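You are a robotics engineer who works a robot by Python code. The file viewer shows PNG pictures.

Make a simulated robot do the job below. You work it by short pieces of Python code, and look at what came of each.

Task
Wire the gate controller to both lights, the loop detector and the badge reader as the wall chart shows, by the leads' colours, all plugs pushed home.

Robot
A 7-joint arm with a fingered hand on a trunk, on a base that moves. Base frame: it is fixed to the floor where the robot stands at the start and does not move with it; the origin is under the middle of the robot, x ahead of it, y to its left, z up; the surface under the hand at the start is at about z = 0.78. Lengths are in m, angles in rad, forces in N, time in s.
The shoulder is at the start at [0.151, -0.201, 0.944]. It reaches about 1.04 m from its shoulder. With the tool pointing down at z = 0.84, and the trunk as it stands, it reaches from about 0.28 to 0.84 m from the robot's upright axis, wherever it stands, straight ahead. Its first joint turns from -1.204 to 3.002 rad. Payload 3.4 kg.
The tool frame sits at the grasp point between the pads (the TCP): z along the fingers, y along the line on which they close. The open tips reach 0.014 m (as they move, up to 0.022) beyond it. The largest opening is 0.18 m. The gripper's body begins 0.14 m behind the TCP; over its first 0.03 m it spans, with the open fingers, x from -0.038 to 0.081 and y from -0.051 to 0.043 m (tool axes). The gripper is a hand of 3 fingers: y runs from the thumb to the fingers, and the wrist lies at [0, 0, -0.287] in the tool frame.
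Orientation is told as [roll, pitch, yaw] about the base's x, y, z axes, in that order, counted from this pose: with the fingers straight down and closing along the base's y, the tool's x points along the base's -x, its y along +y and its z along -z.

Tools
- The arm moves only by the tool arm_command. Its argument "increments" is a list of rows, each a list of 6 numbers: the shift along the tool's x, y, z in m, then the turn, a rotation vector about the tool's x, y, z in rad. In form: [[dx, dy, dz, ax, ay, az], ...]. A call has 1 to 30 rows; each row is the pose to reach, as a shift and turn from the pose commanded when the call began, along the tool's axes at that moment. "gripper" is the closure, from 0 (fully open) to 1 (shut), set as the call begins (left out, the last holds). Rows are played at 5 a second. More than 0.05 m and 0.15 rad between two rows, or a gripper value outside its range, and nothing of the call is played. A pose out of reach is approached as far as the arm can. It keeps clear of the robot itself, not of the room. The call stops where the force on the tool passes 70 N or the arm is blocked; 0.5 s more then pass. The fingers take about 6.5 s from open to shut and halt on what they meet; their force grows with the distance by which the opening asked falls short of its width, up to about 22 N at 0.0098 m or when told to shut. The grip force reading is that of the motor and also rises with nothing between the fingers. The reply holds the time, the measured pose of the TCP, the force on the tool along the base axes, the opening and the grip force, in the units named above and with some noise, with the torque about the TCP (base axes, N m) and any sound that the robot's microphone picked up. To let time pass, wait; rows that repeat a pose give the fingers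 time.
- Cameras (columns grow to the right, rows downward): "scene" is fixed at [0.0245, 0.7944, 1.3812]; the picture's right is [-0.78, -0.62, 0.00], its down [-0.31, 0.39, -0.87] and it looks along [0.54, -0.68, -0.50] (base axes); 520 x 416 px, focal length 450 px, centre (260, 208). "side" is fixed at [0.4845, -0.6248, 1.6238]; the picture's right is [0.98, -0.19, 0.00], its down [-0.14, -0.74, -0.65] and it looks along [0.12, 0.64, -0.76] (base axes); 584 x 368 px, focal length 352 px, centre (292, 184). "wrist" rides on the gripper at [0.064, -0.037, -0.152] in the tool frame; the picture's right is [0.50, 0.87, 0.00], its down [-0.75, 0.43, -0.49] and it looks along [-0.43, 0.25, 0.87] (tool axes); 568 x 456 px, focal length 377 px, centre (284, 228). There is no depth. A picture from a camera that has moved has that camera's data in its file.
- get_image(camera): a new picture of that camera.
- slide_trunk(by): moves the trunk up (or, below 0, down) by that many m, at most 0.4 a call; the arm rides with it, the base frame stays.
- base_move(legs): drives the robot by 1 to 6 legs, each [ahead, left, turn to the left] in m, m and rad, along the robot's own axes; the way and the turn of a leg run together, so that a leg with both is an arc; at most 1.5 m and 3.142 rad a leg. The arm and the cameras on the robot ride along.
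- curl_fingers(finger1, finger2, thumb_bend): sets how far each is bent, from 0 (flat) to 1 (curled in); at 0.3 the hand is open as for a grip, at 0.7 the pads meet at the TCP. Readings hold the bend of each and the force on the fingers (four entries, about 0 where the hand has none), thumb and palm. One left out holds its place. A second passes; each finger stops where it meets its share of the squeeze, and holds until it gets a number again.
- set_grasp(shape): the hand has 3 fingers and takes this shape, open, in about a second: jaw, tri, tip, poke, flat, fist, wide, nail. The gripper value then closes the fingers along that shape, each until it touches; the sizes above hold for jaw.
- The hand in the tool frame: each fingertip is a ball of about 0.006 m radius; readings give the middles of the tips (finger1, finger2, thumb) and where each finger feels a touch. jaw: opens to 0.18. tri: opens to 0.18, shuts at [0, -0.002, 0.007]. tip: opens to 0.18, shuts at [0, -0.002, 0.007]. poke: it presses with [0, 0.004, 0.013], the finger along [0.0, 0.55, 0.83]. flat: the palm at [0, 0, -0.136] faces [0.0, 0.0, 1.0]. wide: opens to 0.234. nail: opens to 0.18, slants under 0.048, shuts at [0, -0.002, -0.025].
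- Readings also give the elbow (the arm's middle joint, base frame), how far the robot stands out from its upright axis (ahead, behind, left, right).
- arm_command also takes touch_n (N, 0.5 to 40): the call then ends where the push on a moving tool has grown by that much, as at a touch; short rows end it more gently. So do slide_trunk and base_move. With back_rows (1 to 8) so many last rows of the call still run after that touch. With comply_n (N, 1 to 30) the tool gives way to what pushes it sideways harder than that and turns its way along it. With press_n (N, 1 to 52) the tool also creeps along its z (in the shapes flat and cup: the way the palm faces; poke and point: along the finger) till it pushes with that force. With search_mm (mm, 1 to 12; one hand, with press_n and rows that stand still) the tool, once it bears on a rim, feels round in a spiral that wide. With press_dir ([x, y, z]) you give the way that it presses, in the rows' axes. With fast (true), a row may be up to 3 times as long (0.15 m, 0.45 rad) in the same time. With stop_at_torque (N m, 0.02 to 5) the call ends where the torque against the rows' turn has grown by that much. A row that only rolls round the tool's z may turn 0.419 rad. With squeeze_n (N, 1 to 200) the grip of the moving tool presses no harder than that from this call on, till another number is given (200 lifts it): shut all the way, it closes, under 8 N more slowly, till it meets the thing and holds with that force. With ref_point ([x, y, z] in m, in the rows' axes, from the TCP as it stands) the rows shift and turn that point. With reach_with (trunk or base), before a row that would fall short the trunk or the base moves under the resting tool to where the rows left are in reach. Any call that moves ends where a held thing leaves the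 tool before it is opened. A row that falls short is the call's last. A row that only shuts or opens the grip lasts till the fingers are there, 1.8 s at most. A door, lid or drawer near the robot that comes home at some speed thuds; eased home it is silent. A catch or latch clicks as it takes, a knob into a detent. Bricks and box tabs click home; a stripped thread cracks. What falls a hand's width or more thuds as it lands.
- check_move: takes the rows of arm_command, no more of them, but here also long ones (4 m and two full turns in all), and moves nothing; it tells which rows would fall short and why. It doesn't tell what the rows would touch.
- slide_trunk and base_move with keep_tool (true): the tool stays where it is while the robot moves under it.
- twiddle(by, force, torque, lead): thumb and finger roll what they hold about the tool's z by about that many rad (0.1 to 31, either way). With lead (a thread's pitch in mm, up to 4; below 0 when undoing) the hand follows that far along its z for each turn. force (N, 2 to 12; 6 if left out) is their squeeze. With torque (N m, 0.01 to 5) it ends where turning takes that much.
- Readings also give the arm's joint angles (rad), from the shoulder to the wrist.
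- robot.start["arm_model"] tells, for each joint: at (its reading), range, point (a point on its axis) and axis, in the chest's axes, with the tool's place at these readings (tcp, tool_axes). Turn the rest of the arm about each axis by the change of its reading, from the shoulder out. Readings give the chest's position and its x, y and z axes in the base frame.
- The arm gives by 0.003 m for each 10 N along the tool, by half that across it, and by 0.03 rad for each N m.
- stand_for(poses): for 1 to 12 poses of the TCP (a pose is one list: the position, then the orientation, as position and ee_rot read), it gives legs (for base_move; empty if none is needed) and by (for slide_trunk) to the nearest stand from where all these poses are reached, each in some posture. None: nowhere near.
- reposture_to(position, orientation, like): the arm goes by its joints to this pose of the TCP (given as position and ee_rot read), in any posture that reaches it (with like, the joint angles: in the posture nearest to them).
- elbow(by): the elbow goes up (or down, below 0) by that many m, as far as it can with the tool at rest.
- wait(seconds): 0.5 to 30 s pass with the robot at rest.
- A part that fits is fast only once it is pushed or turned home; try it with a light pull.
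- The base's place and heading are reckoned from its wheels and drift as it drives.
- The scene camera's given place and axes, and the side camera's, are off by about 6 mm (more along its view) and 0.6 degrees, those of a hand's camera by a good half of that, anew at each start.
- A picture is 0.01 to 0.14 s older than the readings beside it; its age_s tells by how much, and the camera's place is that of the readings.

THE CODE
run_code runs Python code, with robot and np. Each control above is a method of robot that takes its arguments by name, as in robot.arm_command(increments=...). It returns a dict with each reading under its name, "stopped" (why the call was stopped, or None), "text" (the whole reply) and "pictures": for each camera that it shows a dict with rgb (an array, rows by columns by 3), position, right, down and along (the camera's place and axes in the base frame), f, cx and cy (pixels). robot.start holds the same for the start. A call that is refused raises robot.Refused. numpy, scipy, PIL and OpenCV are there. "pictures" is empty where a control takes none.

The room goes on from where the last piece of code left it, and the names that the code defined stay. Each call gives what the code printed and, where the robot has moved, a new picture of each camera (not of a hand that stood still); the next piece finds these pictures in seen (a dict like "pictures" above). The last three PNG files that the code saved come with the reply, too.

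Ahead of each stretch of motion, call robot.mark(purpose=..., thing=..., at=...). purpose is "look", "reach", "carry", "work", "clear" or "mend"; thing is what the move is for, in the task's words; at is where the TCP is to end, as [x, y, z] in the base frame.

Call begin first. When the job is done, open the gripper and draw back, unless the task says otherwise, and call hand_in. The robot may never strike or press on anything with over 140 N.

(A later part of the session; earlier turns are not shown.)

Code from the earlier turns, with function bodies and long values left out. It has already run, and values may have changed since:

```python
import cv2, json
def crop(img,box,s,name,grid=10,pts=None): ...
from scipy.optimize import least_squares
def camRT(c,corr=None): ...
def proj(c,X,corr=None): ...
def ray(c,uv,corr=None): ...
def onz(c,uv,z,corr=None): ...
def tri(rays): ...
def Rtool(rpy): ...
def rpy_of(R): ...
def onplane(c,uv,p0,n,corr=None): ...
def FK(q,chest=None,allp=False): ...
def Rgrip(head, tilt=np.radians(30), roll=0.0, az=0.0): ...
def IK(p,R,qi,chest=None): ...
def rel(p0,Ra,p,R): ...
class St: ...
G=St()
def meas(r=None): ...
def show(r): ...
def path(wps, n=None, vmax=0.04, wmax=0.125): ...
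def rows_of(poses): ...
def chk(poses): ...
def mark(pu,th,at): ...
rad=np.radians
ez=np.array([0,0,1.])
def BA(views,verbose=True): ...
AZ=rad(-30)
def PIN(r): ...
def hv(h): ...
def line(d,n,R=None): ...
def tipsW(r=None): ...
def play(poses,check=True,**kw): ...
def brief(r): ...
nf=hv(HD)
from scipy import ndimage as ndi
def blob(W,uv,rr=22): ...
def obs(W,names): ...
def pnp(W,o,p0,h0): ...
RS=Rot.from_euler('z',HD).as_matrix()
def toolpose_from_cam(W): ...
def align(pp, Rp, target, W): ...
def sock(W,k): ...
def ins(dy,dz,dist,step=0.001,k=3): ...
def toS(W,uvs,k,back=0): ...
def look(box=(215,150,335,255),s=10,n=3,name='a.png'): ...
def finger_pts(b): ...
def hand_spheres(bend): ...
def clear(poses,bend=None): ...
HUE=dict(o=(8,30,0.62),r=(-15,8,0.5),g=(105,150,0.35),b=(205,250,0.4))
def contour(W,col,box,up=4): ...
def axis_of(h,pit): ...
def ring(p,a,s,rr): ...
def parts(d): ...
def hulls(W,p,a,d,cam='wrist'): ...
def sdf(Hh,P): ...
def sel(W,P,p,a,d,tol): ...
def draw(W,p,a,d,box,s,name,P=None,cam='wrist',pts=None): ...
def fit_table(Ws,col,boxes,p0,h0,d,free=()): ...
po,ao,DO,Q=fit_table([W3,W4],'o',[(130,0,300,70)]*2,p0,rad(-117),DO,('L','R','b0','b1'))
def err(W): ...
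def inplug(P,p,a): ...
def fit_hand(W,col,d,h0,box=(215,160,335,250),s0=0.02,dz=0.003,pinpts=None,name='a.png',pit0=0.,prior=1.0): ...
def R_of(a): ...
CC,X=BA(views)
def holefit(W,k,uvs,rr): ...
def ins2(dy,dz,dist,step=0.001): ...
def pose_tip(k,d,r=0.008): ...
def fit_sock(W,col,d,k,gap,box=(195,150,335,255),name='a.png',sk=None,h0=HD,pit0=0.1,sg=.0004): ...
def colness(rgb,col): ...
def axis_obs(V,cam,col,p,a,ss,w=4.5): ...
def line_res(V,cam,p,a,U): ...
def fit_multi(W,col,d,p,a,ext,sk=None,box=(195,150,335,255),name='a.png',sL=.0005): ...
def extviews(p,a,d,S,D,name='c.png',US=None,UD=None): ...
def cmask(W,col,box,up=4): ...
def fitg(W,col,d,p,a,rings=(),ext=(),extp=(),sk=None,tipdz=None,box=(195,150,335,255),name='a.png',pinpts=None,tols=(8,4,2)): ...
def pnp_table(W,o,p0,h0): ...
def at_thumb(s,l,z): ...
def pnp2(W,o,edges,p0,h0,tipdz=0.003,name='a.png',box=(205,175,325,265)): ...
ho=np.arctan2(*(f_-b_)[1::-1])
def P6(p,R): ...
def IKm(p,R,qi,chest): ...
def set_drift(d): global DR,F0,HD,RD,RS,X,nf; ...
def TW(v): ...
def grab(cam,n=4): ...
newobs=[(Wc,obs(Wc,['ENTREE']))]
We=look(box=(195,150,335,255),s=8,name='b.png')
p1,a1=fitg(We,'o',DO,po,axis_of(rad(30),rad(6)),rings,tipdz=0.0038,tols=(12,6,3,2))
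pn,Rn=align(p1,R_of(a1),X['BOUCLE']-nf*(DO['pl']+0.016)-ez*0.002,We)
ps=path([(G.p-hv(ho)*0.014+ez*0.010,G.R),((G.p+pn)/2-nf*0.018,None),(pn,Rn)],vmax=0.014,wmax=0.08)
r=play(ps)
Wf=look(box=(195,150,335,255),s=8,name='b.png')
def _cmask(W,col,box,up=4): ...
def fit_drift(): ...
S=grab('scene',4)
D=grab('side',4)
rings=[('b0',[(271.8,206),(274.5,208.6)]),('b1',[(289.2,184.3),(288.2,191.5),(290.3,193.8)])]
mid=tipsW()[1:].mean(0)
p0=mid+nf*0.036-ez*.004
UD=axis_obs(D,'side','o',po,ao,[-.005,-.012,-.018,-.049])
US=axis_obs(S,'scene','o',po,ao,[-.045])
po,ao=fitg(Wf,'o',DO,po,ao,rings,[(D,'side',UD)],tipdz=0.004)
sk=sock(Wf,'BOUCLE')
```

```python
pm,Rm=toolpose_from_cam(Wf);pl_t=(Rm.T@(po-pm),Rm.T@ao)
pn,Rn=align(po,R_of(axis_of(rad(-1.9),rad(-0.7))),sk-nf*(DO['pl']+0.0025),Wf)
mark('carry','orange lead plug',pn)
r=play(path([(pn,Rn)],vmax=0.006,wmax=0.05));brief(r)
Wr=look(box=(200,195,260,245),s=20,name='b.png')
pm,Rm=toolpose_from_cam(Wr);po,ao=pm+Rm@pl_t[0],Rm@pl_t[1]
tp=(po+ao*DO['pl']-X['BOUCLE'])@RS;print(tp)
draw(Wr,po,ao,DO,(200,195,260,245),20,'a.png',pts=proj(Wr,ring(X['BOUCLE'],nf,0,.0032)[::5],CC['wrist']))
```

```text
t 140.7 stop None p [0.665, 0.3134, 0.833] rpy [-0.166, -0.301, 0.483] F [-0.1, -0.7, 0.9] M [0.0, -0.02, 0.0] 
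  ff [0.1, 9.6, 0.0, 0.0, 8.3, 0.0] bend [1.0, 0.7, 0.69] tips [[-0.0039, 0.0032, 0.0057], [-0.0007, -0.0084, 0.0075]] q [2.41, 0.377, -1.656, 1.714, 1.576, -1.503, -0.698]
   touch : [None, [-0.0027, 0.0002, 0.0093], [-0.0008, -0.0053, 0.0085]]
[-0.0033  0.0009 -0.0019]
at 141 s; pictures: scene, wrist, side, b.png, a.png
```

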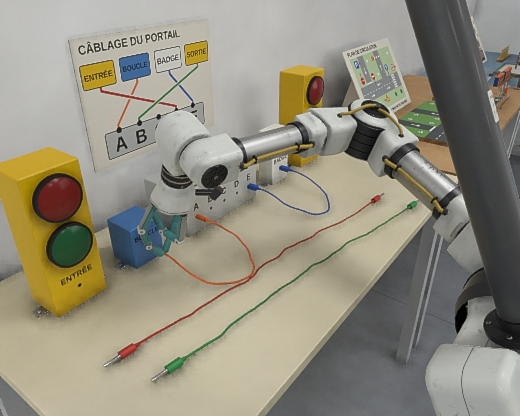

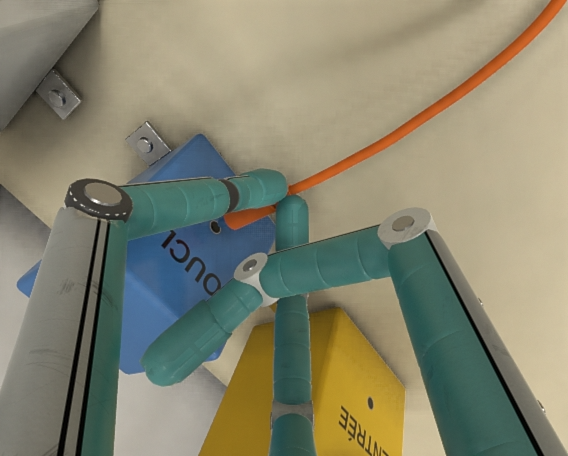

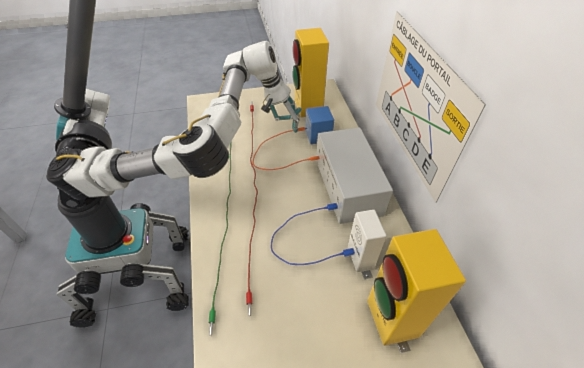

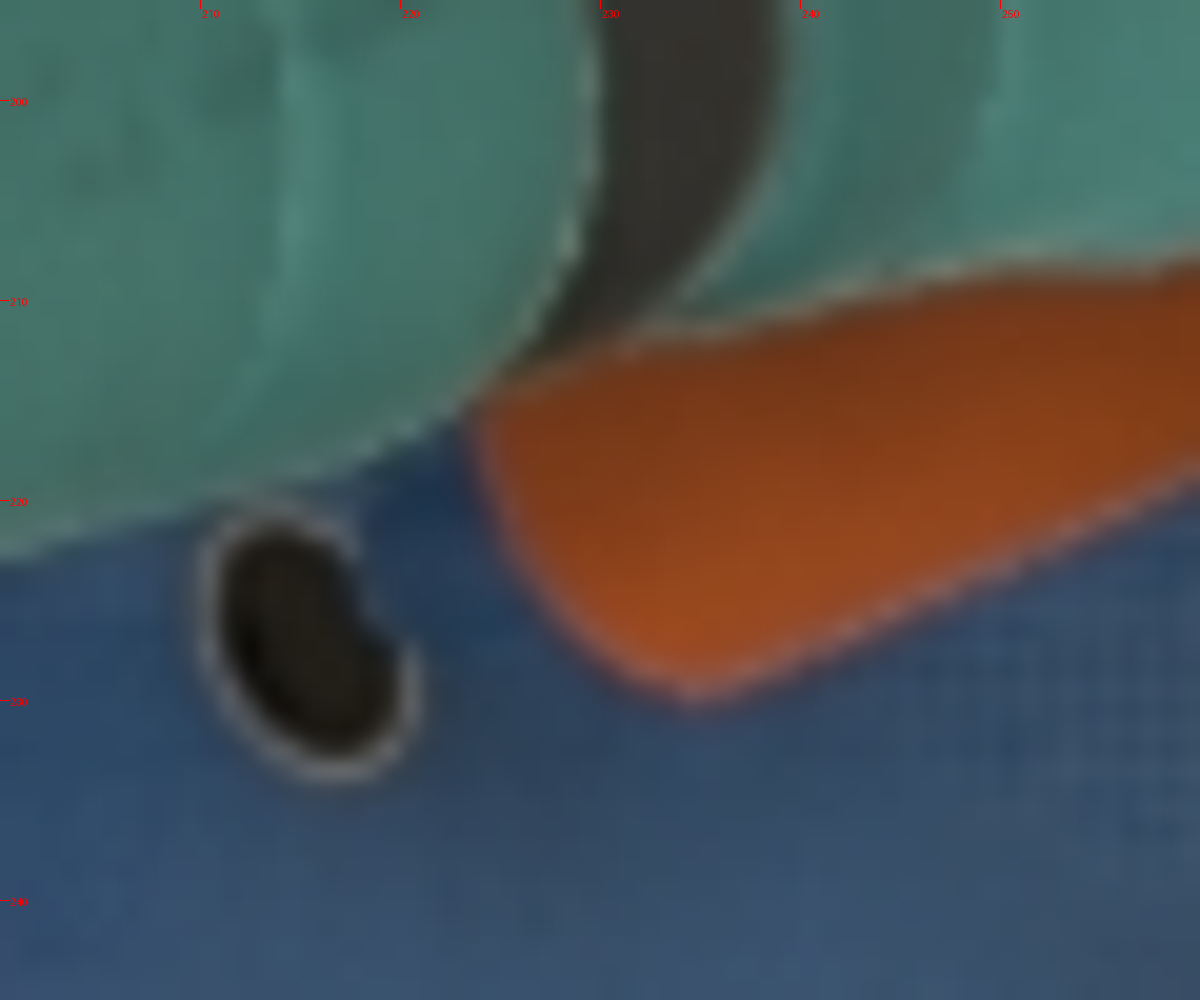

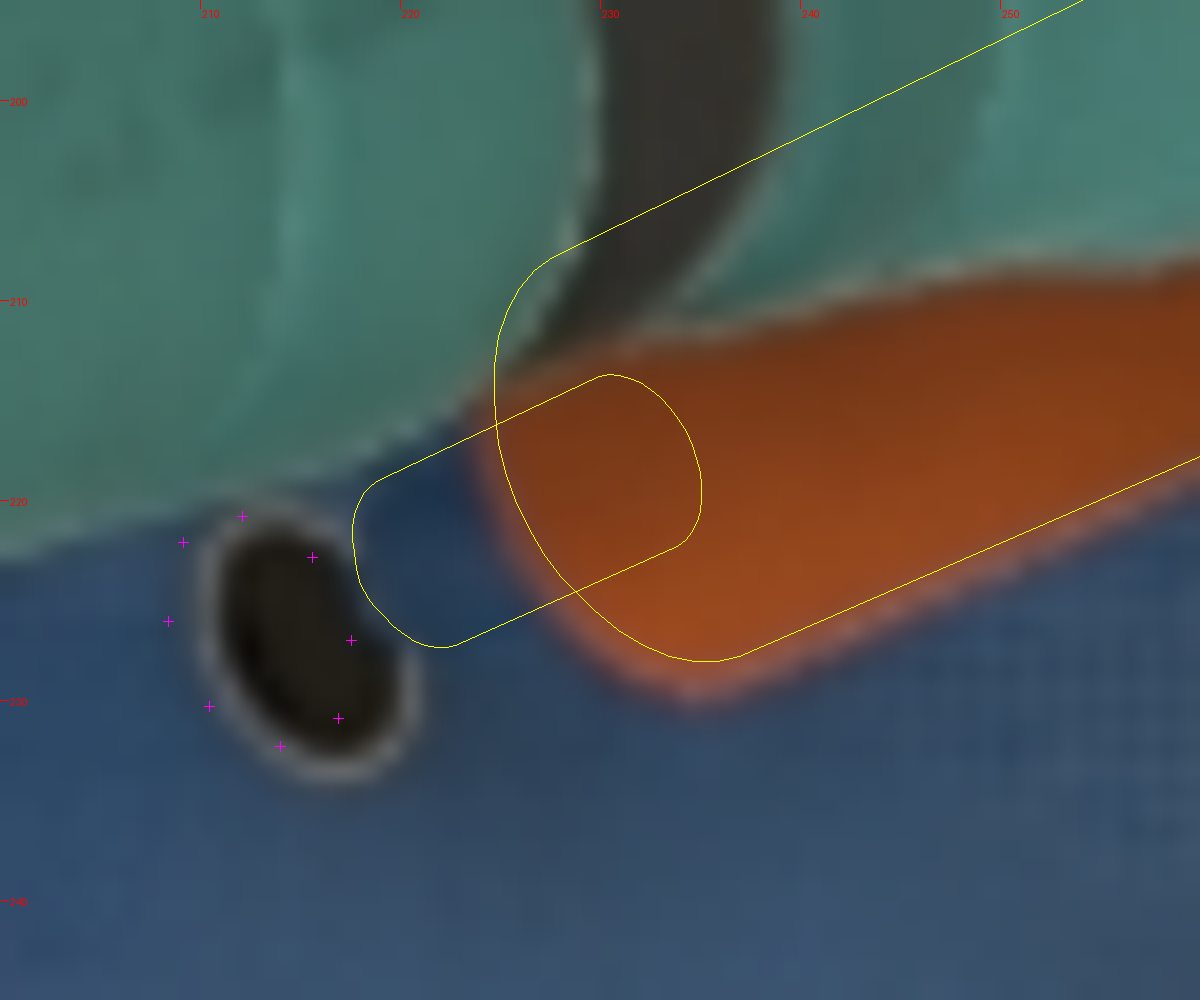

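```python
def sock_uv(W,k,uv):
    p,d=ray(W,uv,CC['wrist']);return p+d*((X[k]-p)@d)
sk=sock_uv(Wr,'BOUCLE',(215.4,226.9));d=(sk-po-ao*DO['pl'])@RS;print(d)
assert np.abs(d[1:]).max()<0.0025
mark('work','orange lead plug',G.p+nf*0.012)
r=play(ins2(d[1],d[2],0.0095),touch_n=4);brief(r);print((tipsW()-X['BOUCLE'])@RS)
Ws=look(box=(195,150,335,255),s=8,name='b.png')
pm,Rm=toolpose_from_cam(Ws);po,ao=pm+Rm@pl_t[0],Rm@pl_t[1];draw(Ws,po,ao,DO,(205,180,305,245),11,'a.png')
```

```text
[0.0025 0.     0.0015]
t 143.4 stop stopped in row 11: the force on the tool changed by as much as was asked; the commanded pose now lies on the row's line, as far along as the tool got p [0.6728, 0.3148, 0.8331] rpy [-0.166, -0.301, 0.483] F [-1.6, 0.0, -1.2] M [0.01, 0.0, -0.01] 
  ff [0.1, 10.4, 0.1, 0.0, 8.8, 0.0] bend [1.0, 0.7, 0.69] tips [[-0.0039, 0.0032, 0.0057], [-0.0002, -0.0067, 0.0061]] q [2.405, 0.367, -1.653, 1.684, 1.576, -1.506, -0.716]
   touch : [None, [-0.0032, 0.0014, 0.0101], [-0.0002, -0.0041, 0.0074]]
   stopped in row 11 : the force on the tool changed by as much as was asked; the commanded pose now lies on the row's line, as far along as the tool got
[[-0.0258  0.0002  0.0889]
 [-0.0403  0.007   0.0037]
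 [-0.0394 -0.0035  0.0038]]
at 143 s; pictures: scene, wrist, side, b.png, a.png
```

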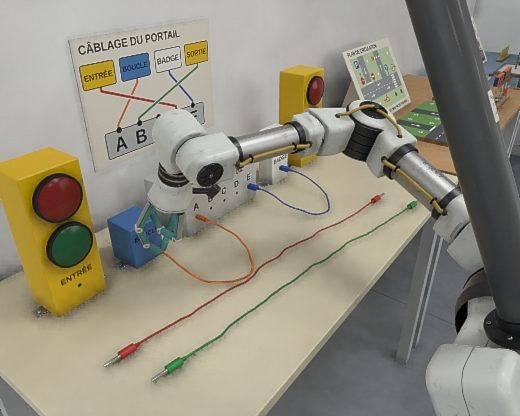

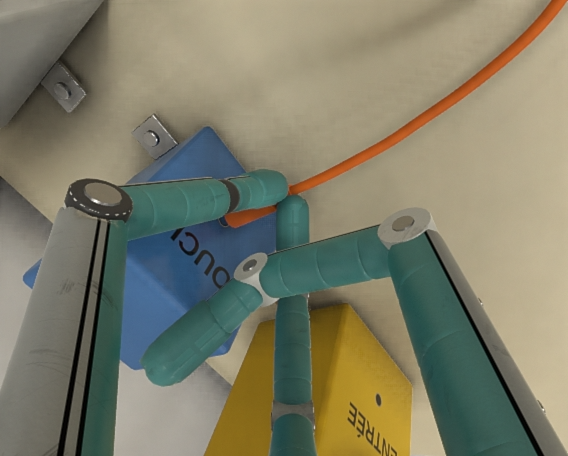

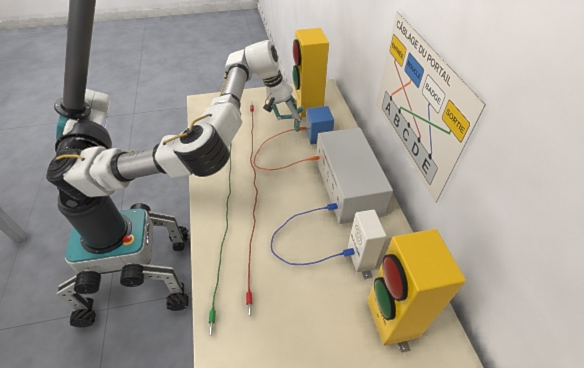

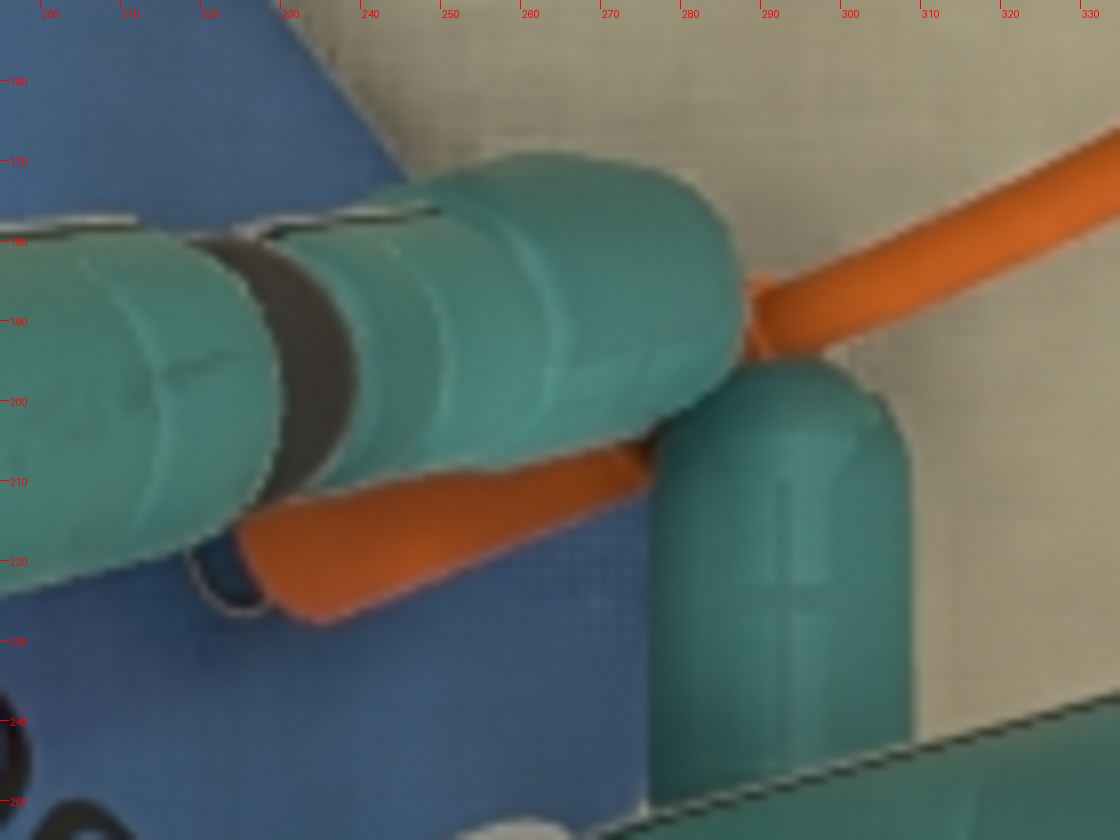

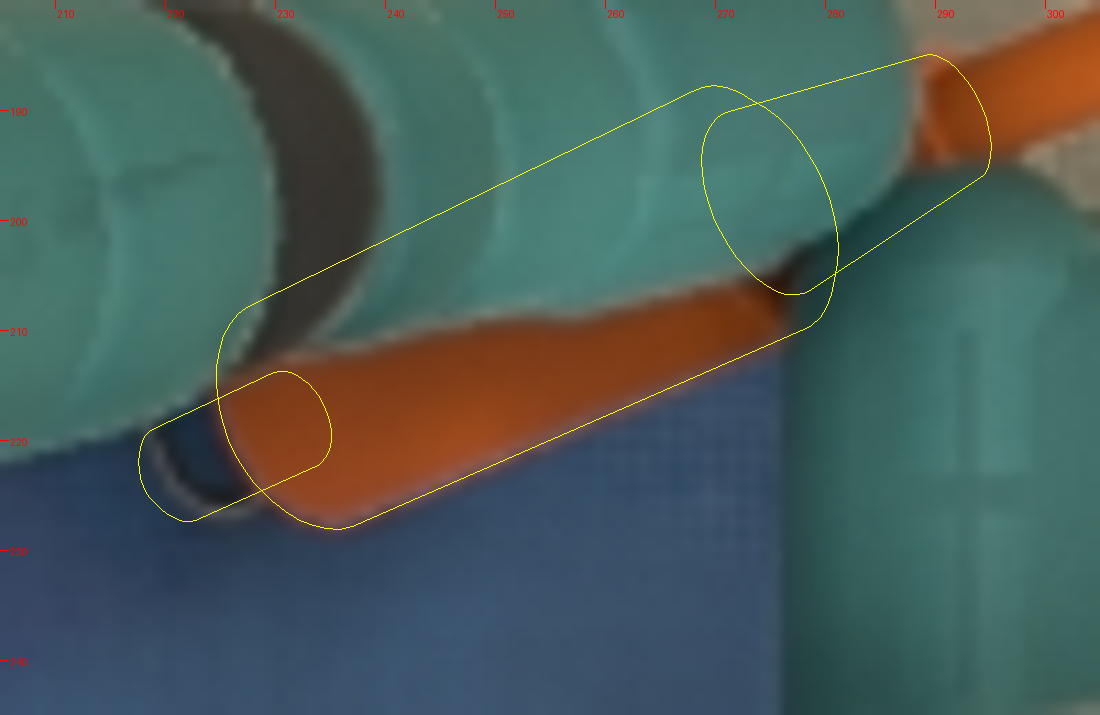

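```python
r=play(ins(0.0003,-0.0022,0.014,k=7),touch_n=17);brief(r);print((tipsW()-X['BOUCLE'])@RS)
Ws=look(box=(195,150,335,255),s=8,name='b.png')
```

```text
t 146.0 stop stopped in row 10: the held thing left the tool; the commanded pose is now the measured one p [0.6796, 0.3141, 0.8338] rpy [-0.17, -0.305, 0.49] F [-2.5, -2.6, 2.4] M [-0.03, 0.02, -0.03] 
  ff [0.0, 6.2, 0.1, 0.0, 0.0, 0.0] bend [1.0, 0.72, 0.7] tips [[0.001, 0.0002, 0.0038], [0.0003, -0.0086, 0.0077]] q [2.398, 0.354, -1.651, 1.655, 1.567, -1.503, -0.74]
   touch : [None, [0.0012, 0.0003, 0.0091], None]
   stopped in row 10 : the held thing left the tool; the commanded pose is now the measured one
[[-0.0194 -0.0004  0.0897]
 [-0.0372  0.0014  0.0052]
 [-0.0317 -0.0063  0.0031]]
at 146 s; pictures: scene, wrist, side, b.png
```

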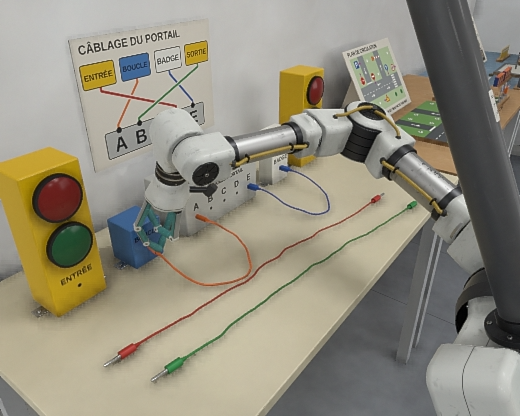

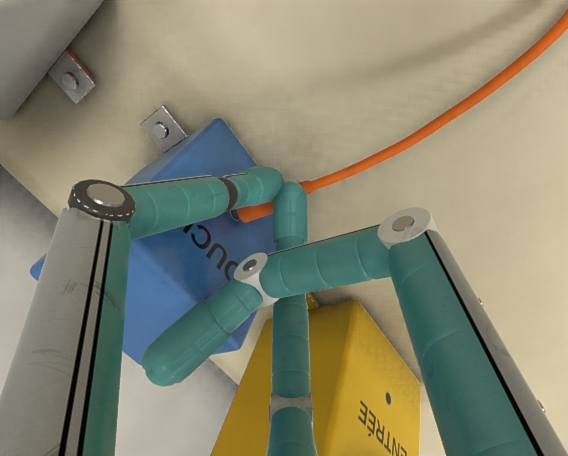

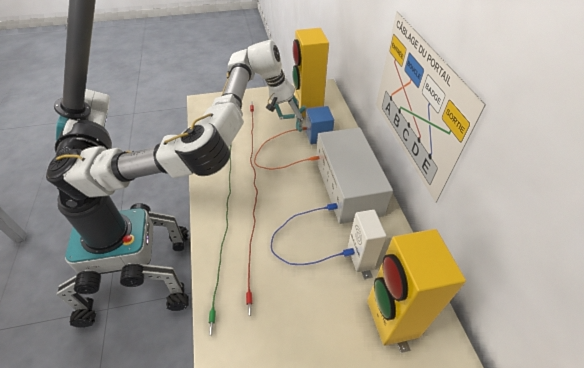

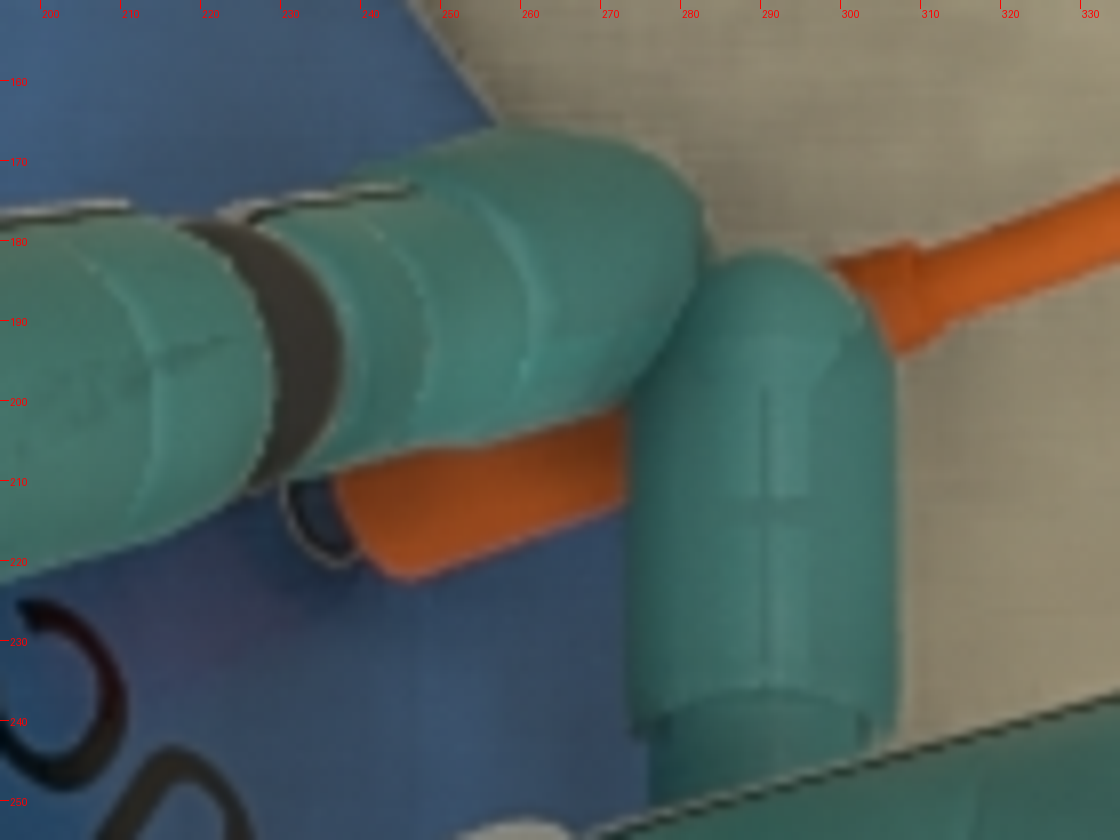

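```python
G.p,G.R=meas()
mark('mend','orange lead plug',G.p)
r=robot.curl_fingers(finger2=0.65,thumb_bend=0.65);G.last=r;brief(r);print((tipsW()-X['BOUCLE'])@RS)
Wn=look(box=(195,150,335,255),s=8,name='b.png')
po,ao=fit_sock(Wn,'o',DO,'BOUCLE',0.005,pit0=rad(10),h0=rad(-3))
S=grab('scene',4);D=grab('side',4)
UD=axis_obs(D,'side','o',po,ao,[-.005,-.012,-.044,-.048]);US=axis_obs(S,'scene','o',po,ao,[-.036,-.040,-.044])
extviews(po,ao,DO,S,D,UD=UD,US=US)
```

```text
t 148.2 stop None p [0.681, 0.3138, 0.8329] rpy [-0.168, -0.305, 0.49] F [0.5, -0.6, -0.4] M [0.0, -0.02, -0.01] 
  ff [0.0, 0.0, 0.1, 0.0, 0.0, 0.1] bend [1.0, 0.65, 0.65] tips [[-0.015, 0.0089, 0.0072], [-0.0001, -0.0164, 0.0068]] q [2.396, 0.36, -1.651, 1.658, 1.566, -1.501, -0.742]
   mean force : [-2.72, -1.74, 2.22]
[[-0.0179 -0.0009  0.0888]
 [-0.0245  0.0158  0.0045]
 [-0.0271 -0.0135  0.0044]]
gap,y,z [-0.0035  0.0011 -0.0045] head,pitch [-3.1092  9.1418] rear [-0.0319  0.0035 -0.0097] rms 0.88
at 148 s; pictures: scene, wrist, side, b.png, a.png, c.png
```

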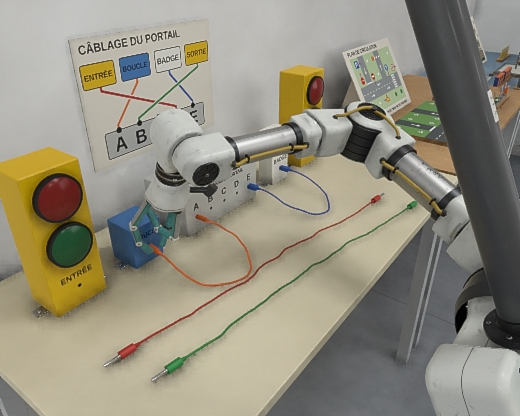

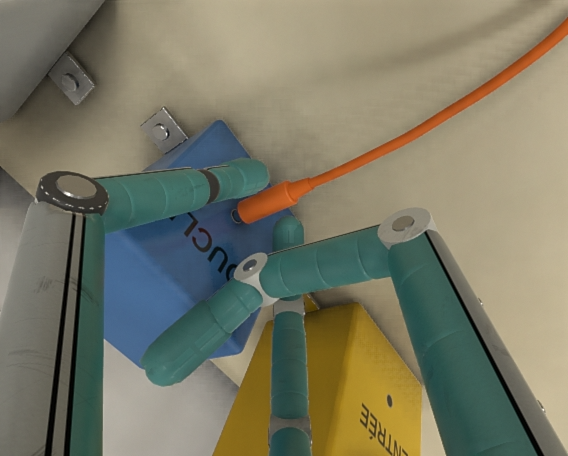

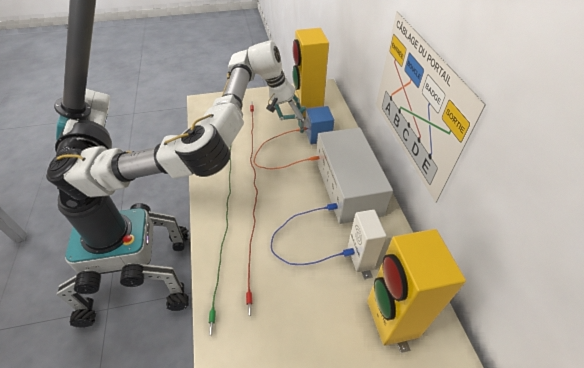

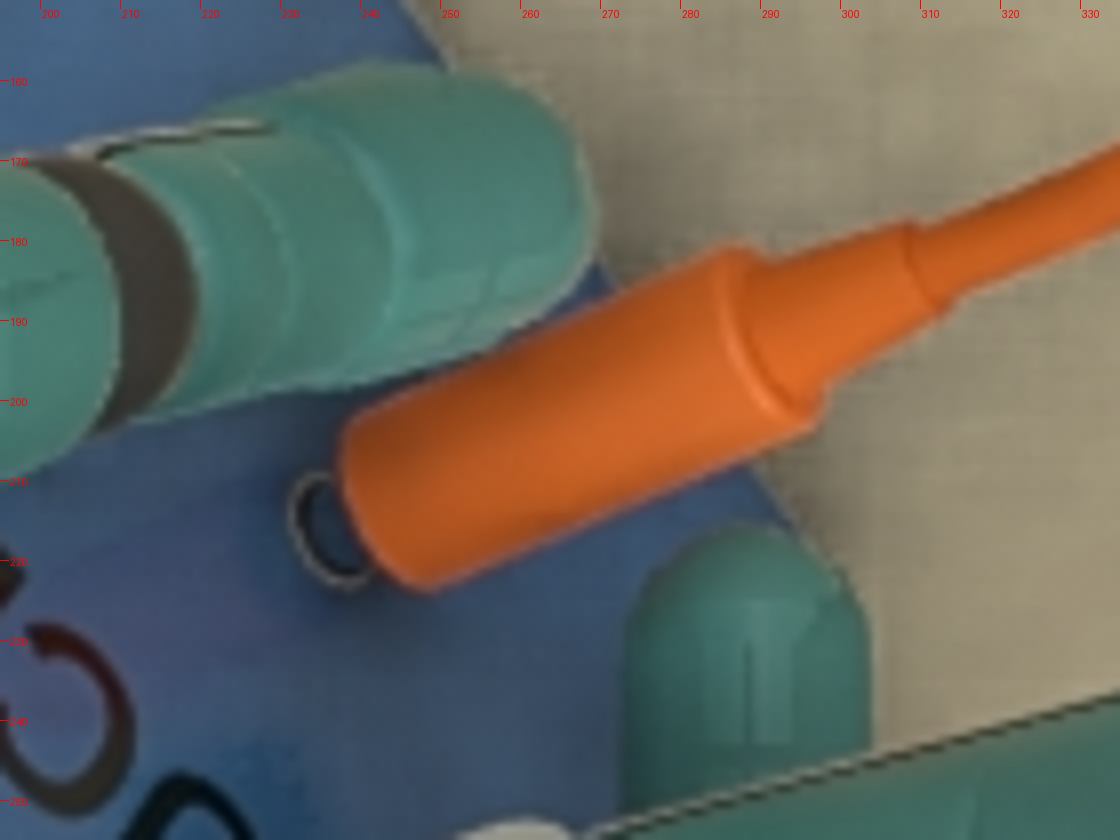

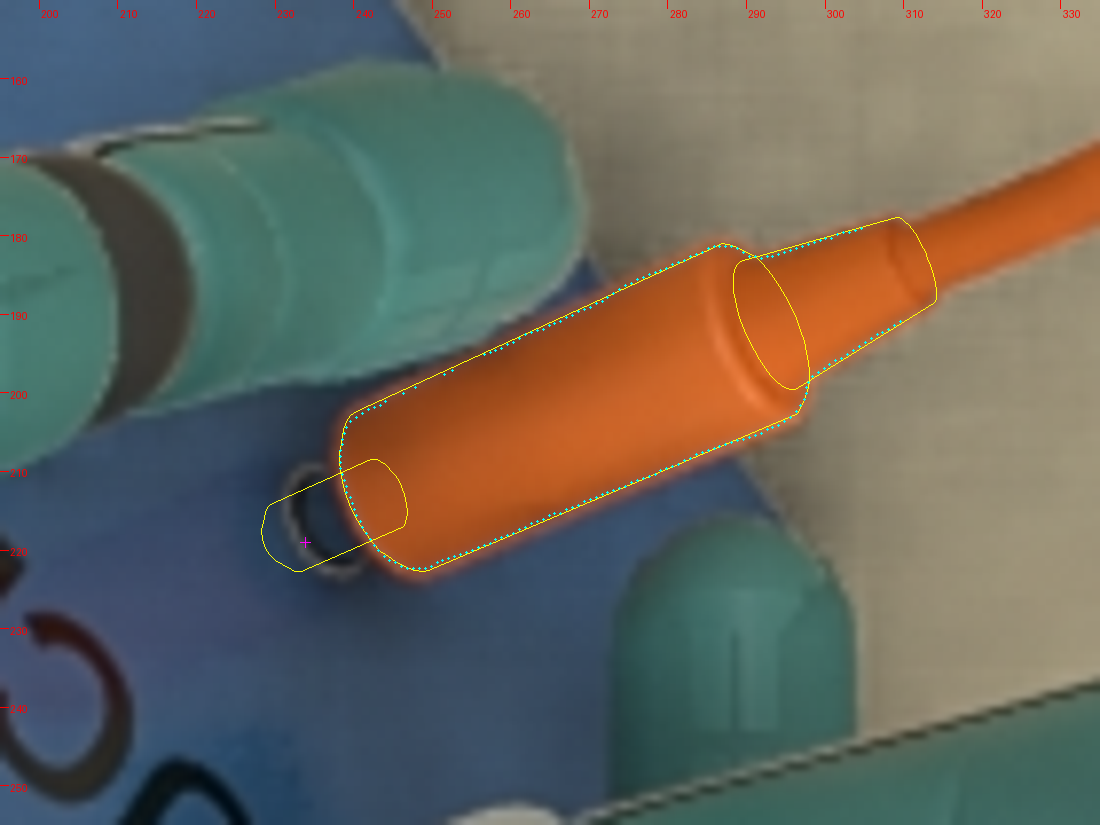

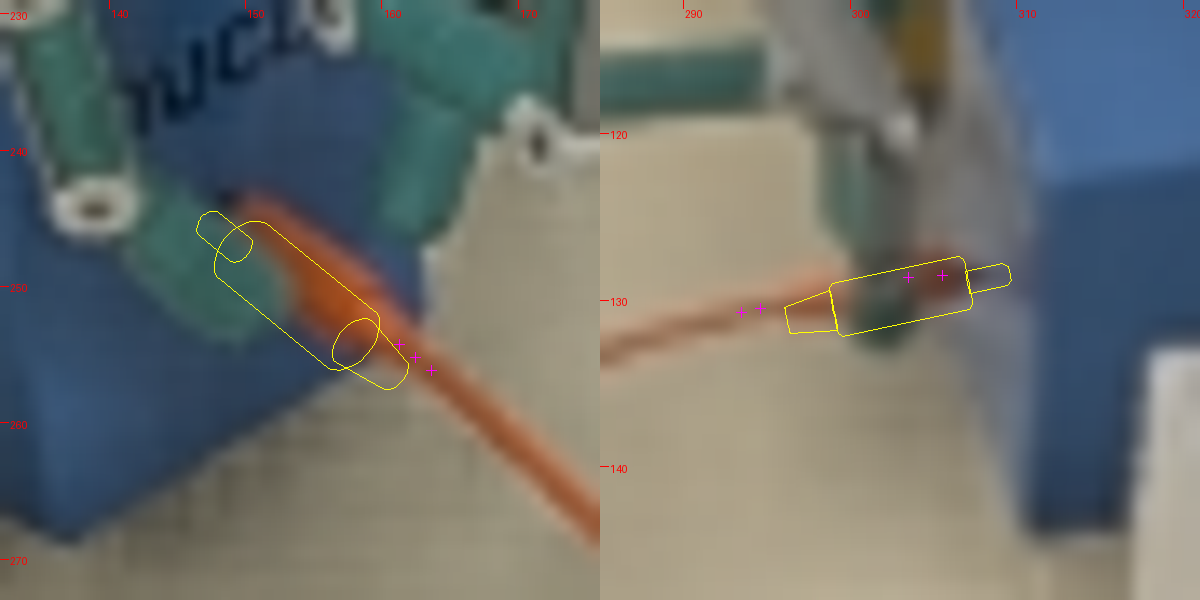

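```python
def recam(W,k,uv):
    W2=dict(W);W2['position']=np.array(W['position'])+X[k]-sock_uv(W,k,uv);print('cam shift',W2['position']-W['position']);return W2
def tipsC(W):
    pm,Rm=toolpose_from_cam(W);return pm+np.array(W['r']['fingertips'][1:])@Rm.T
Wn2=recam(Wn,'BOUCLE',(237.0,216.2))
US=axis_obs(S,'scene','o',po+np.array([-.002,-.002,.004]),ao,[-.036,-.040,-.044])
p2,a2=fitg(Wn2,'o',DO,po+np.array([0,0,.002]),ao,[],[(S,'scene',US),(D,'side',UD)],sk=X['BOUCLE'])
print('rear',(p2-a2*DO['L']-X['BOUCLE'])@RS,inplug(X['BOUCLE'],p2,a2))
Rg=R_of(a2)@Rgrip(0,rad(24),0,AZ)
pm,Rm=toolpose_from_cam(Wn2)
pg=G.p+(p2+R_of(a2)@np.array([-0.0289-0.006,-0.001,0.0008])-Rg@PIN(0.009))-pm;Rg=Rg@Rm.T@G.R
ps=path([(pg,Rg)],vmax=0.006,wmax=0.07);print(clear(ps))
mark('mend','orange lead plug',pg)
r=play(ps);brief(r)
Wo=look(box=(195,150,335,255),s=8,name='b.png')
print(inplug(tipsW()[1:],p2,a2))
draw(Wo,p2,a2,DO,(195,150,335,255),8,'c.png',pts=[proj(Wo,X['BOUCLE'],CC['wrist'])])
```

```text
cam shift [0.0015 0.0001 0.0014]
front [0.7133 0.3137 0.823 ] head,pitch [-2.2557  6.9906] L [0.0284] sd [0.0004 0.0002 0.0005 0.0085 0.0176] [array([-0.14, -0.05, -0.05]), array([0.12, 0.36, 0.18, 0.19])] 
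 tips [[-0.0189  0.0147  0.0072]
 [-0.0198 -0.0147  0.0072]]
rear [-0.0324  0.0023 -0.0053] [ 0.004  -0.0004  0.0013]
{'boucle': (0.0123, 0, 34)}
t 149.9 stop None p [0.6689, 0.3128, 0.8257] rpy [-0.294, -0.465, 0.555] F [-1.1, -0.6, -0.6] M [-0.02, 0.0, -0.01] 
  ff [0.0, 0.0, 0.1, 0.0, 0.0, 0.1] bend [1.0, 0.65, 0.65] tips [[-0.015, 0.0089, 0.0072], [-0.0001, -0.0164, 0.0068]] q [2.396, 0.429, -1.712, 1.908, 1.33, -1.445, -0.557]
[[-0.033   0.0125  0.005 ]
 [-0.0334 -0.0168  0.0053]]
at 150 s; pictures: scene, wrist, side, a.png, b.png, c.png
```

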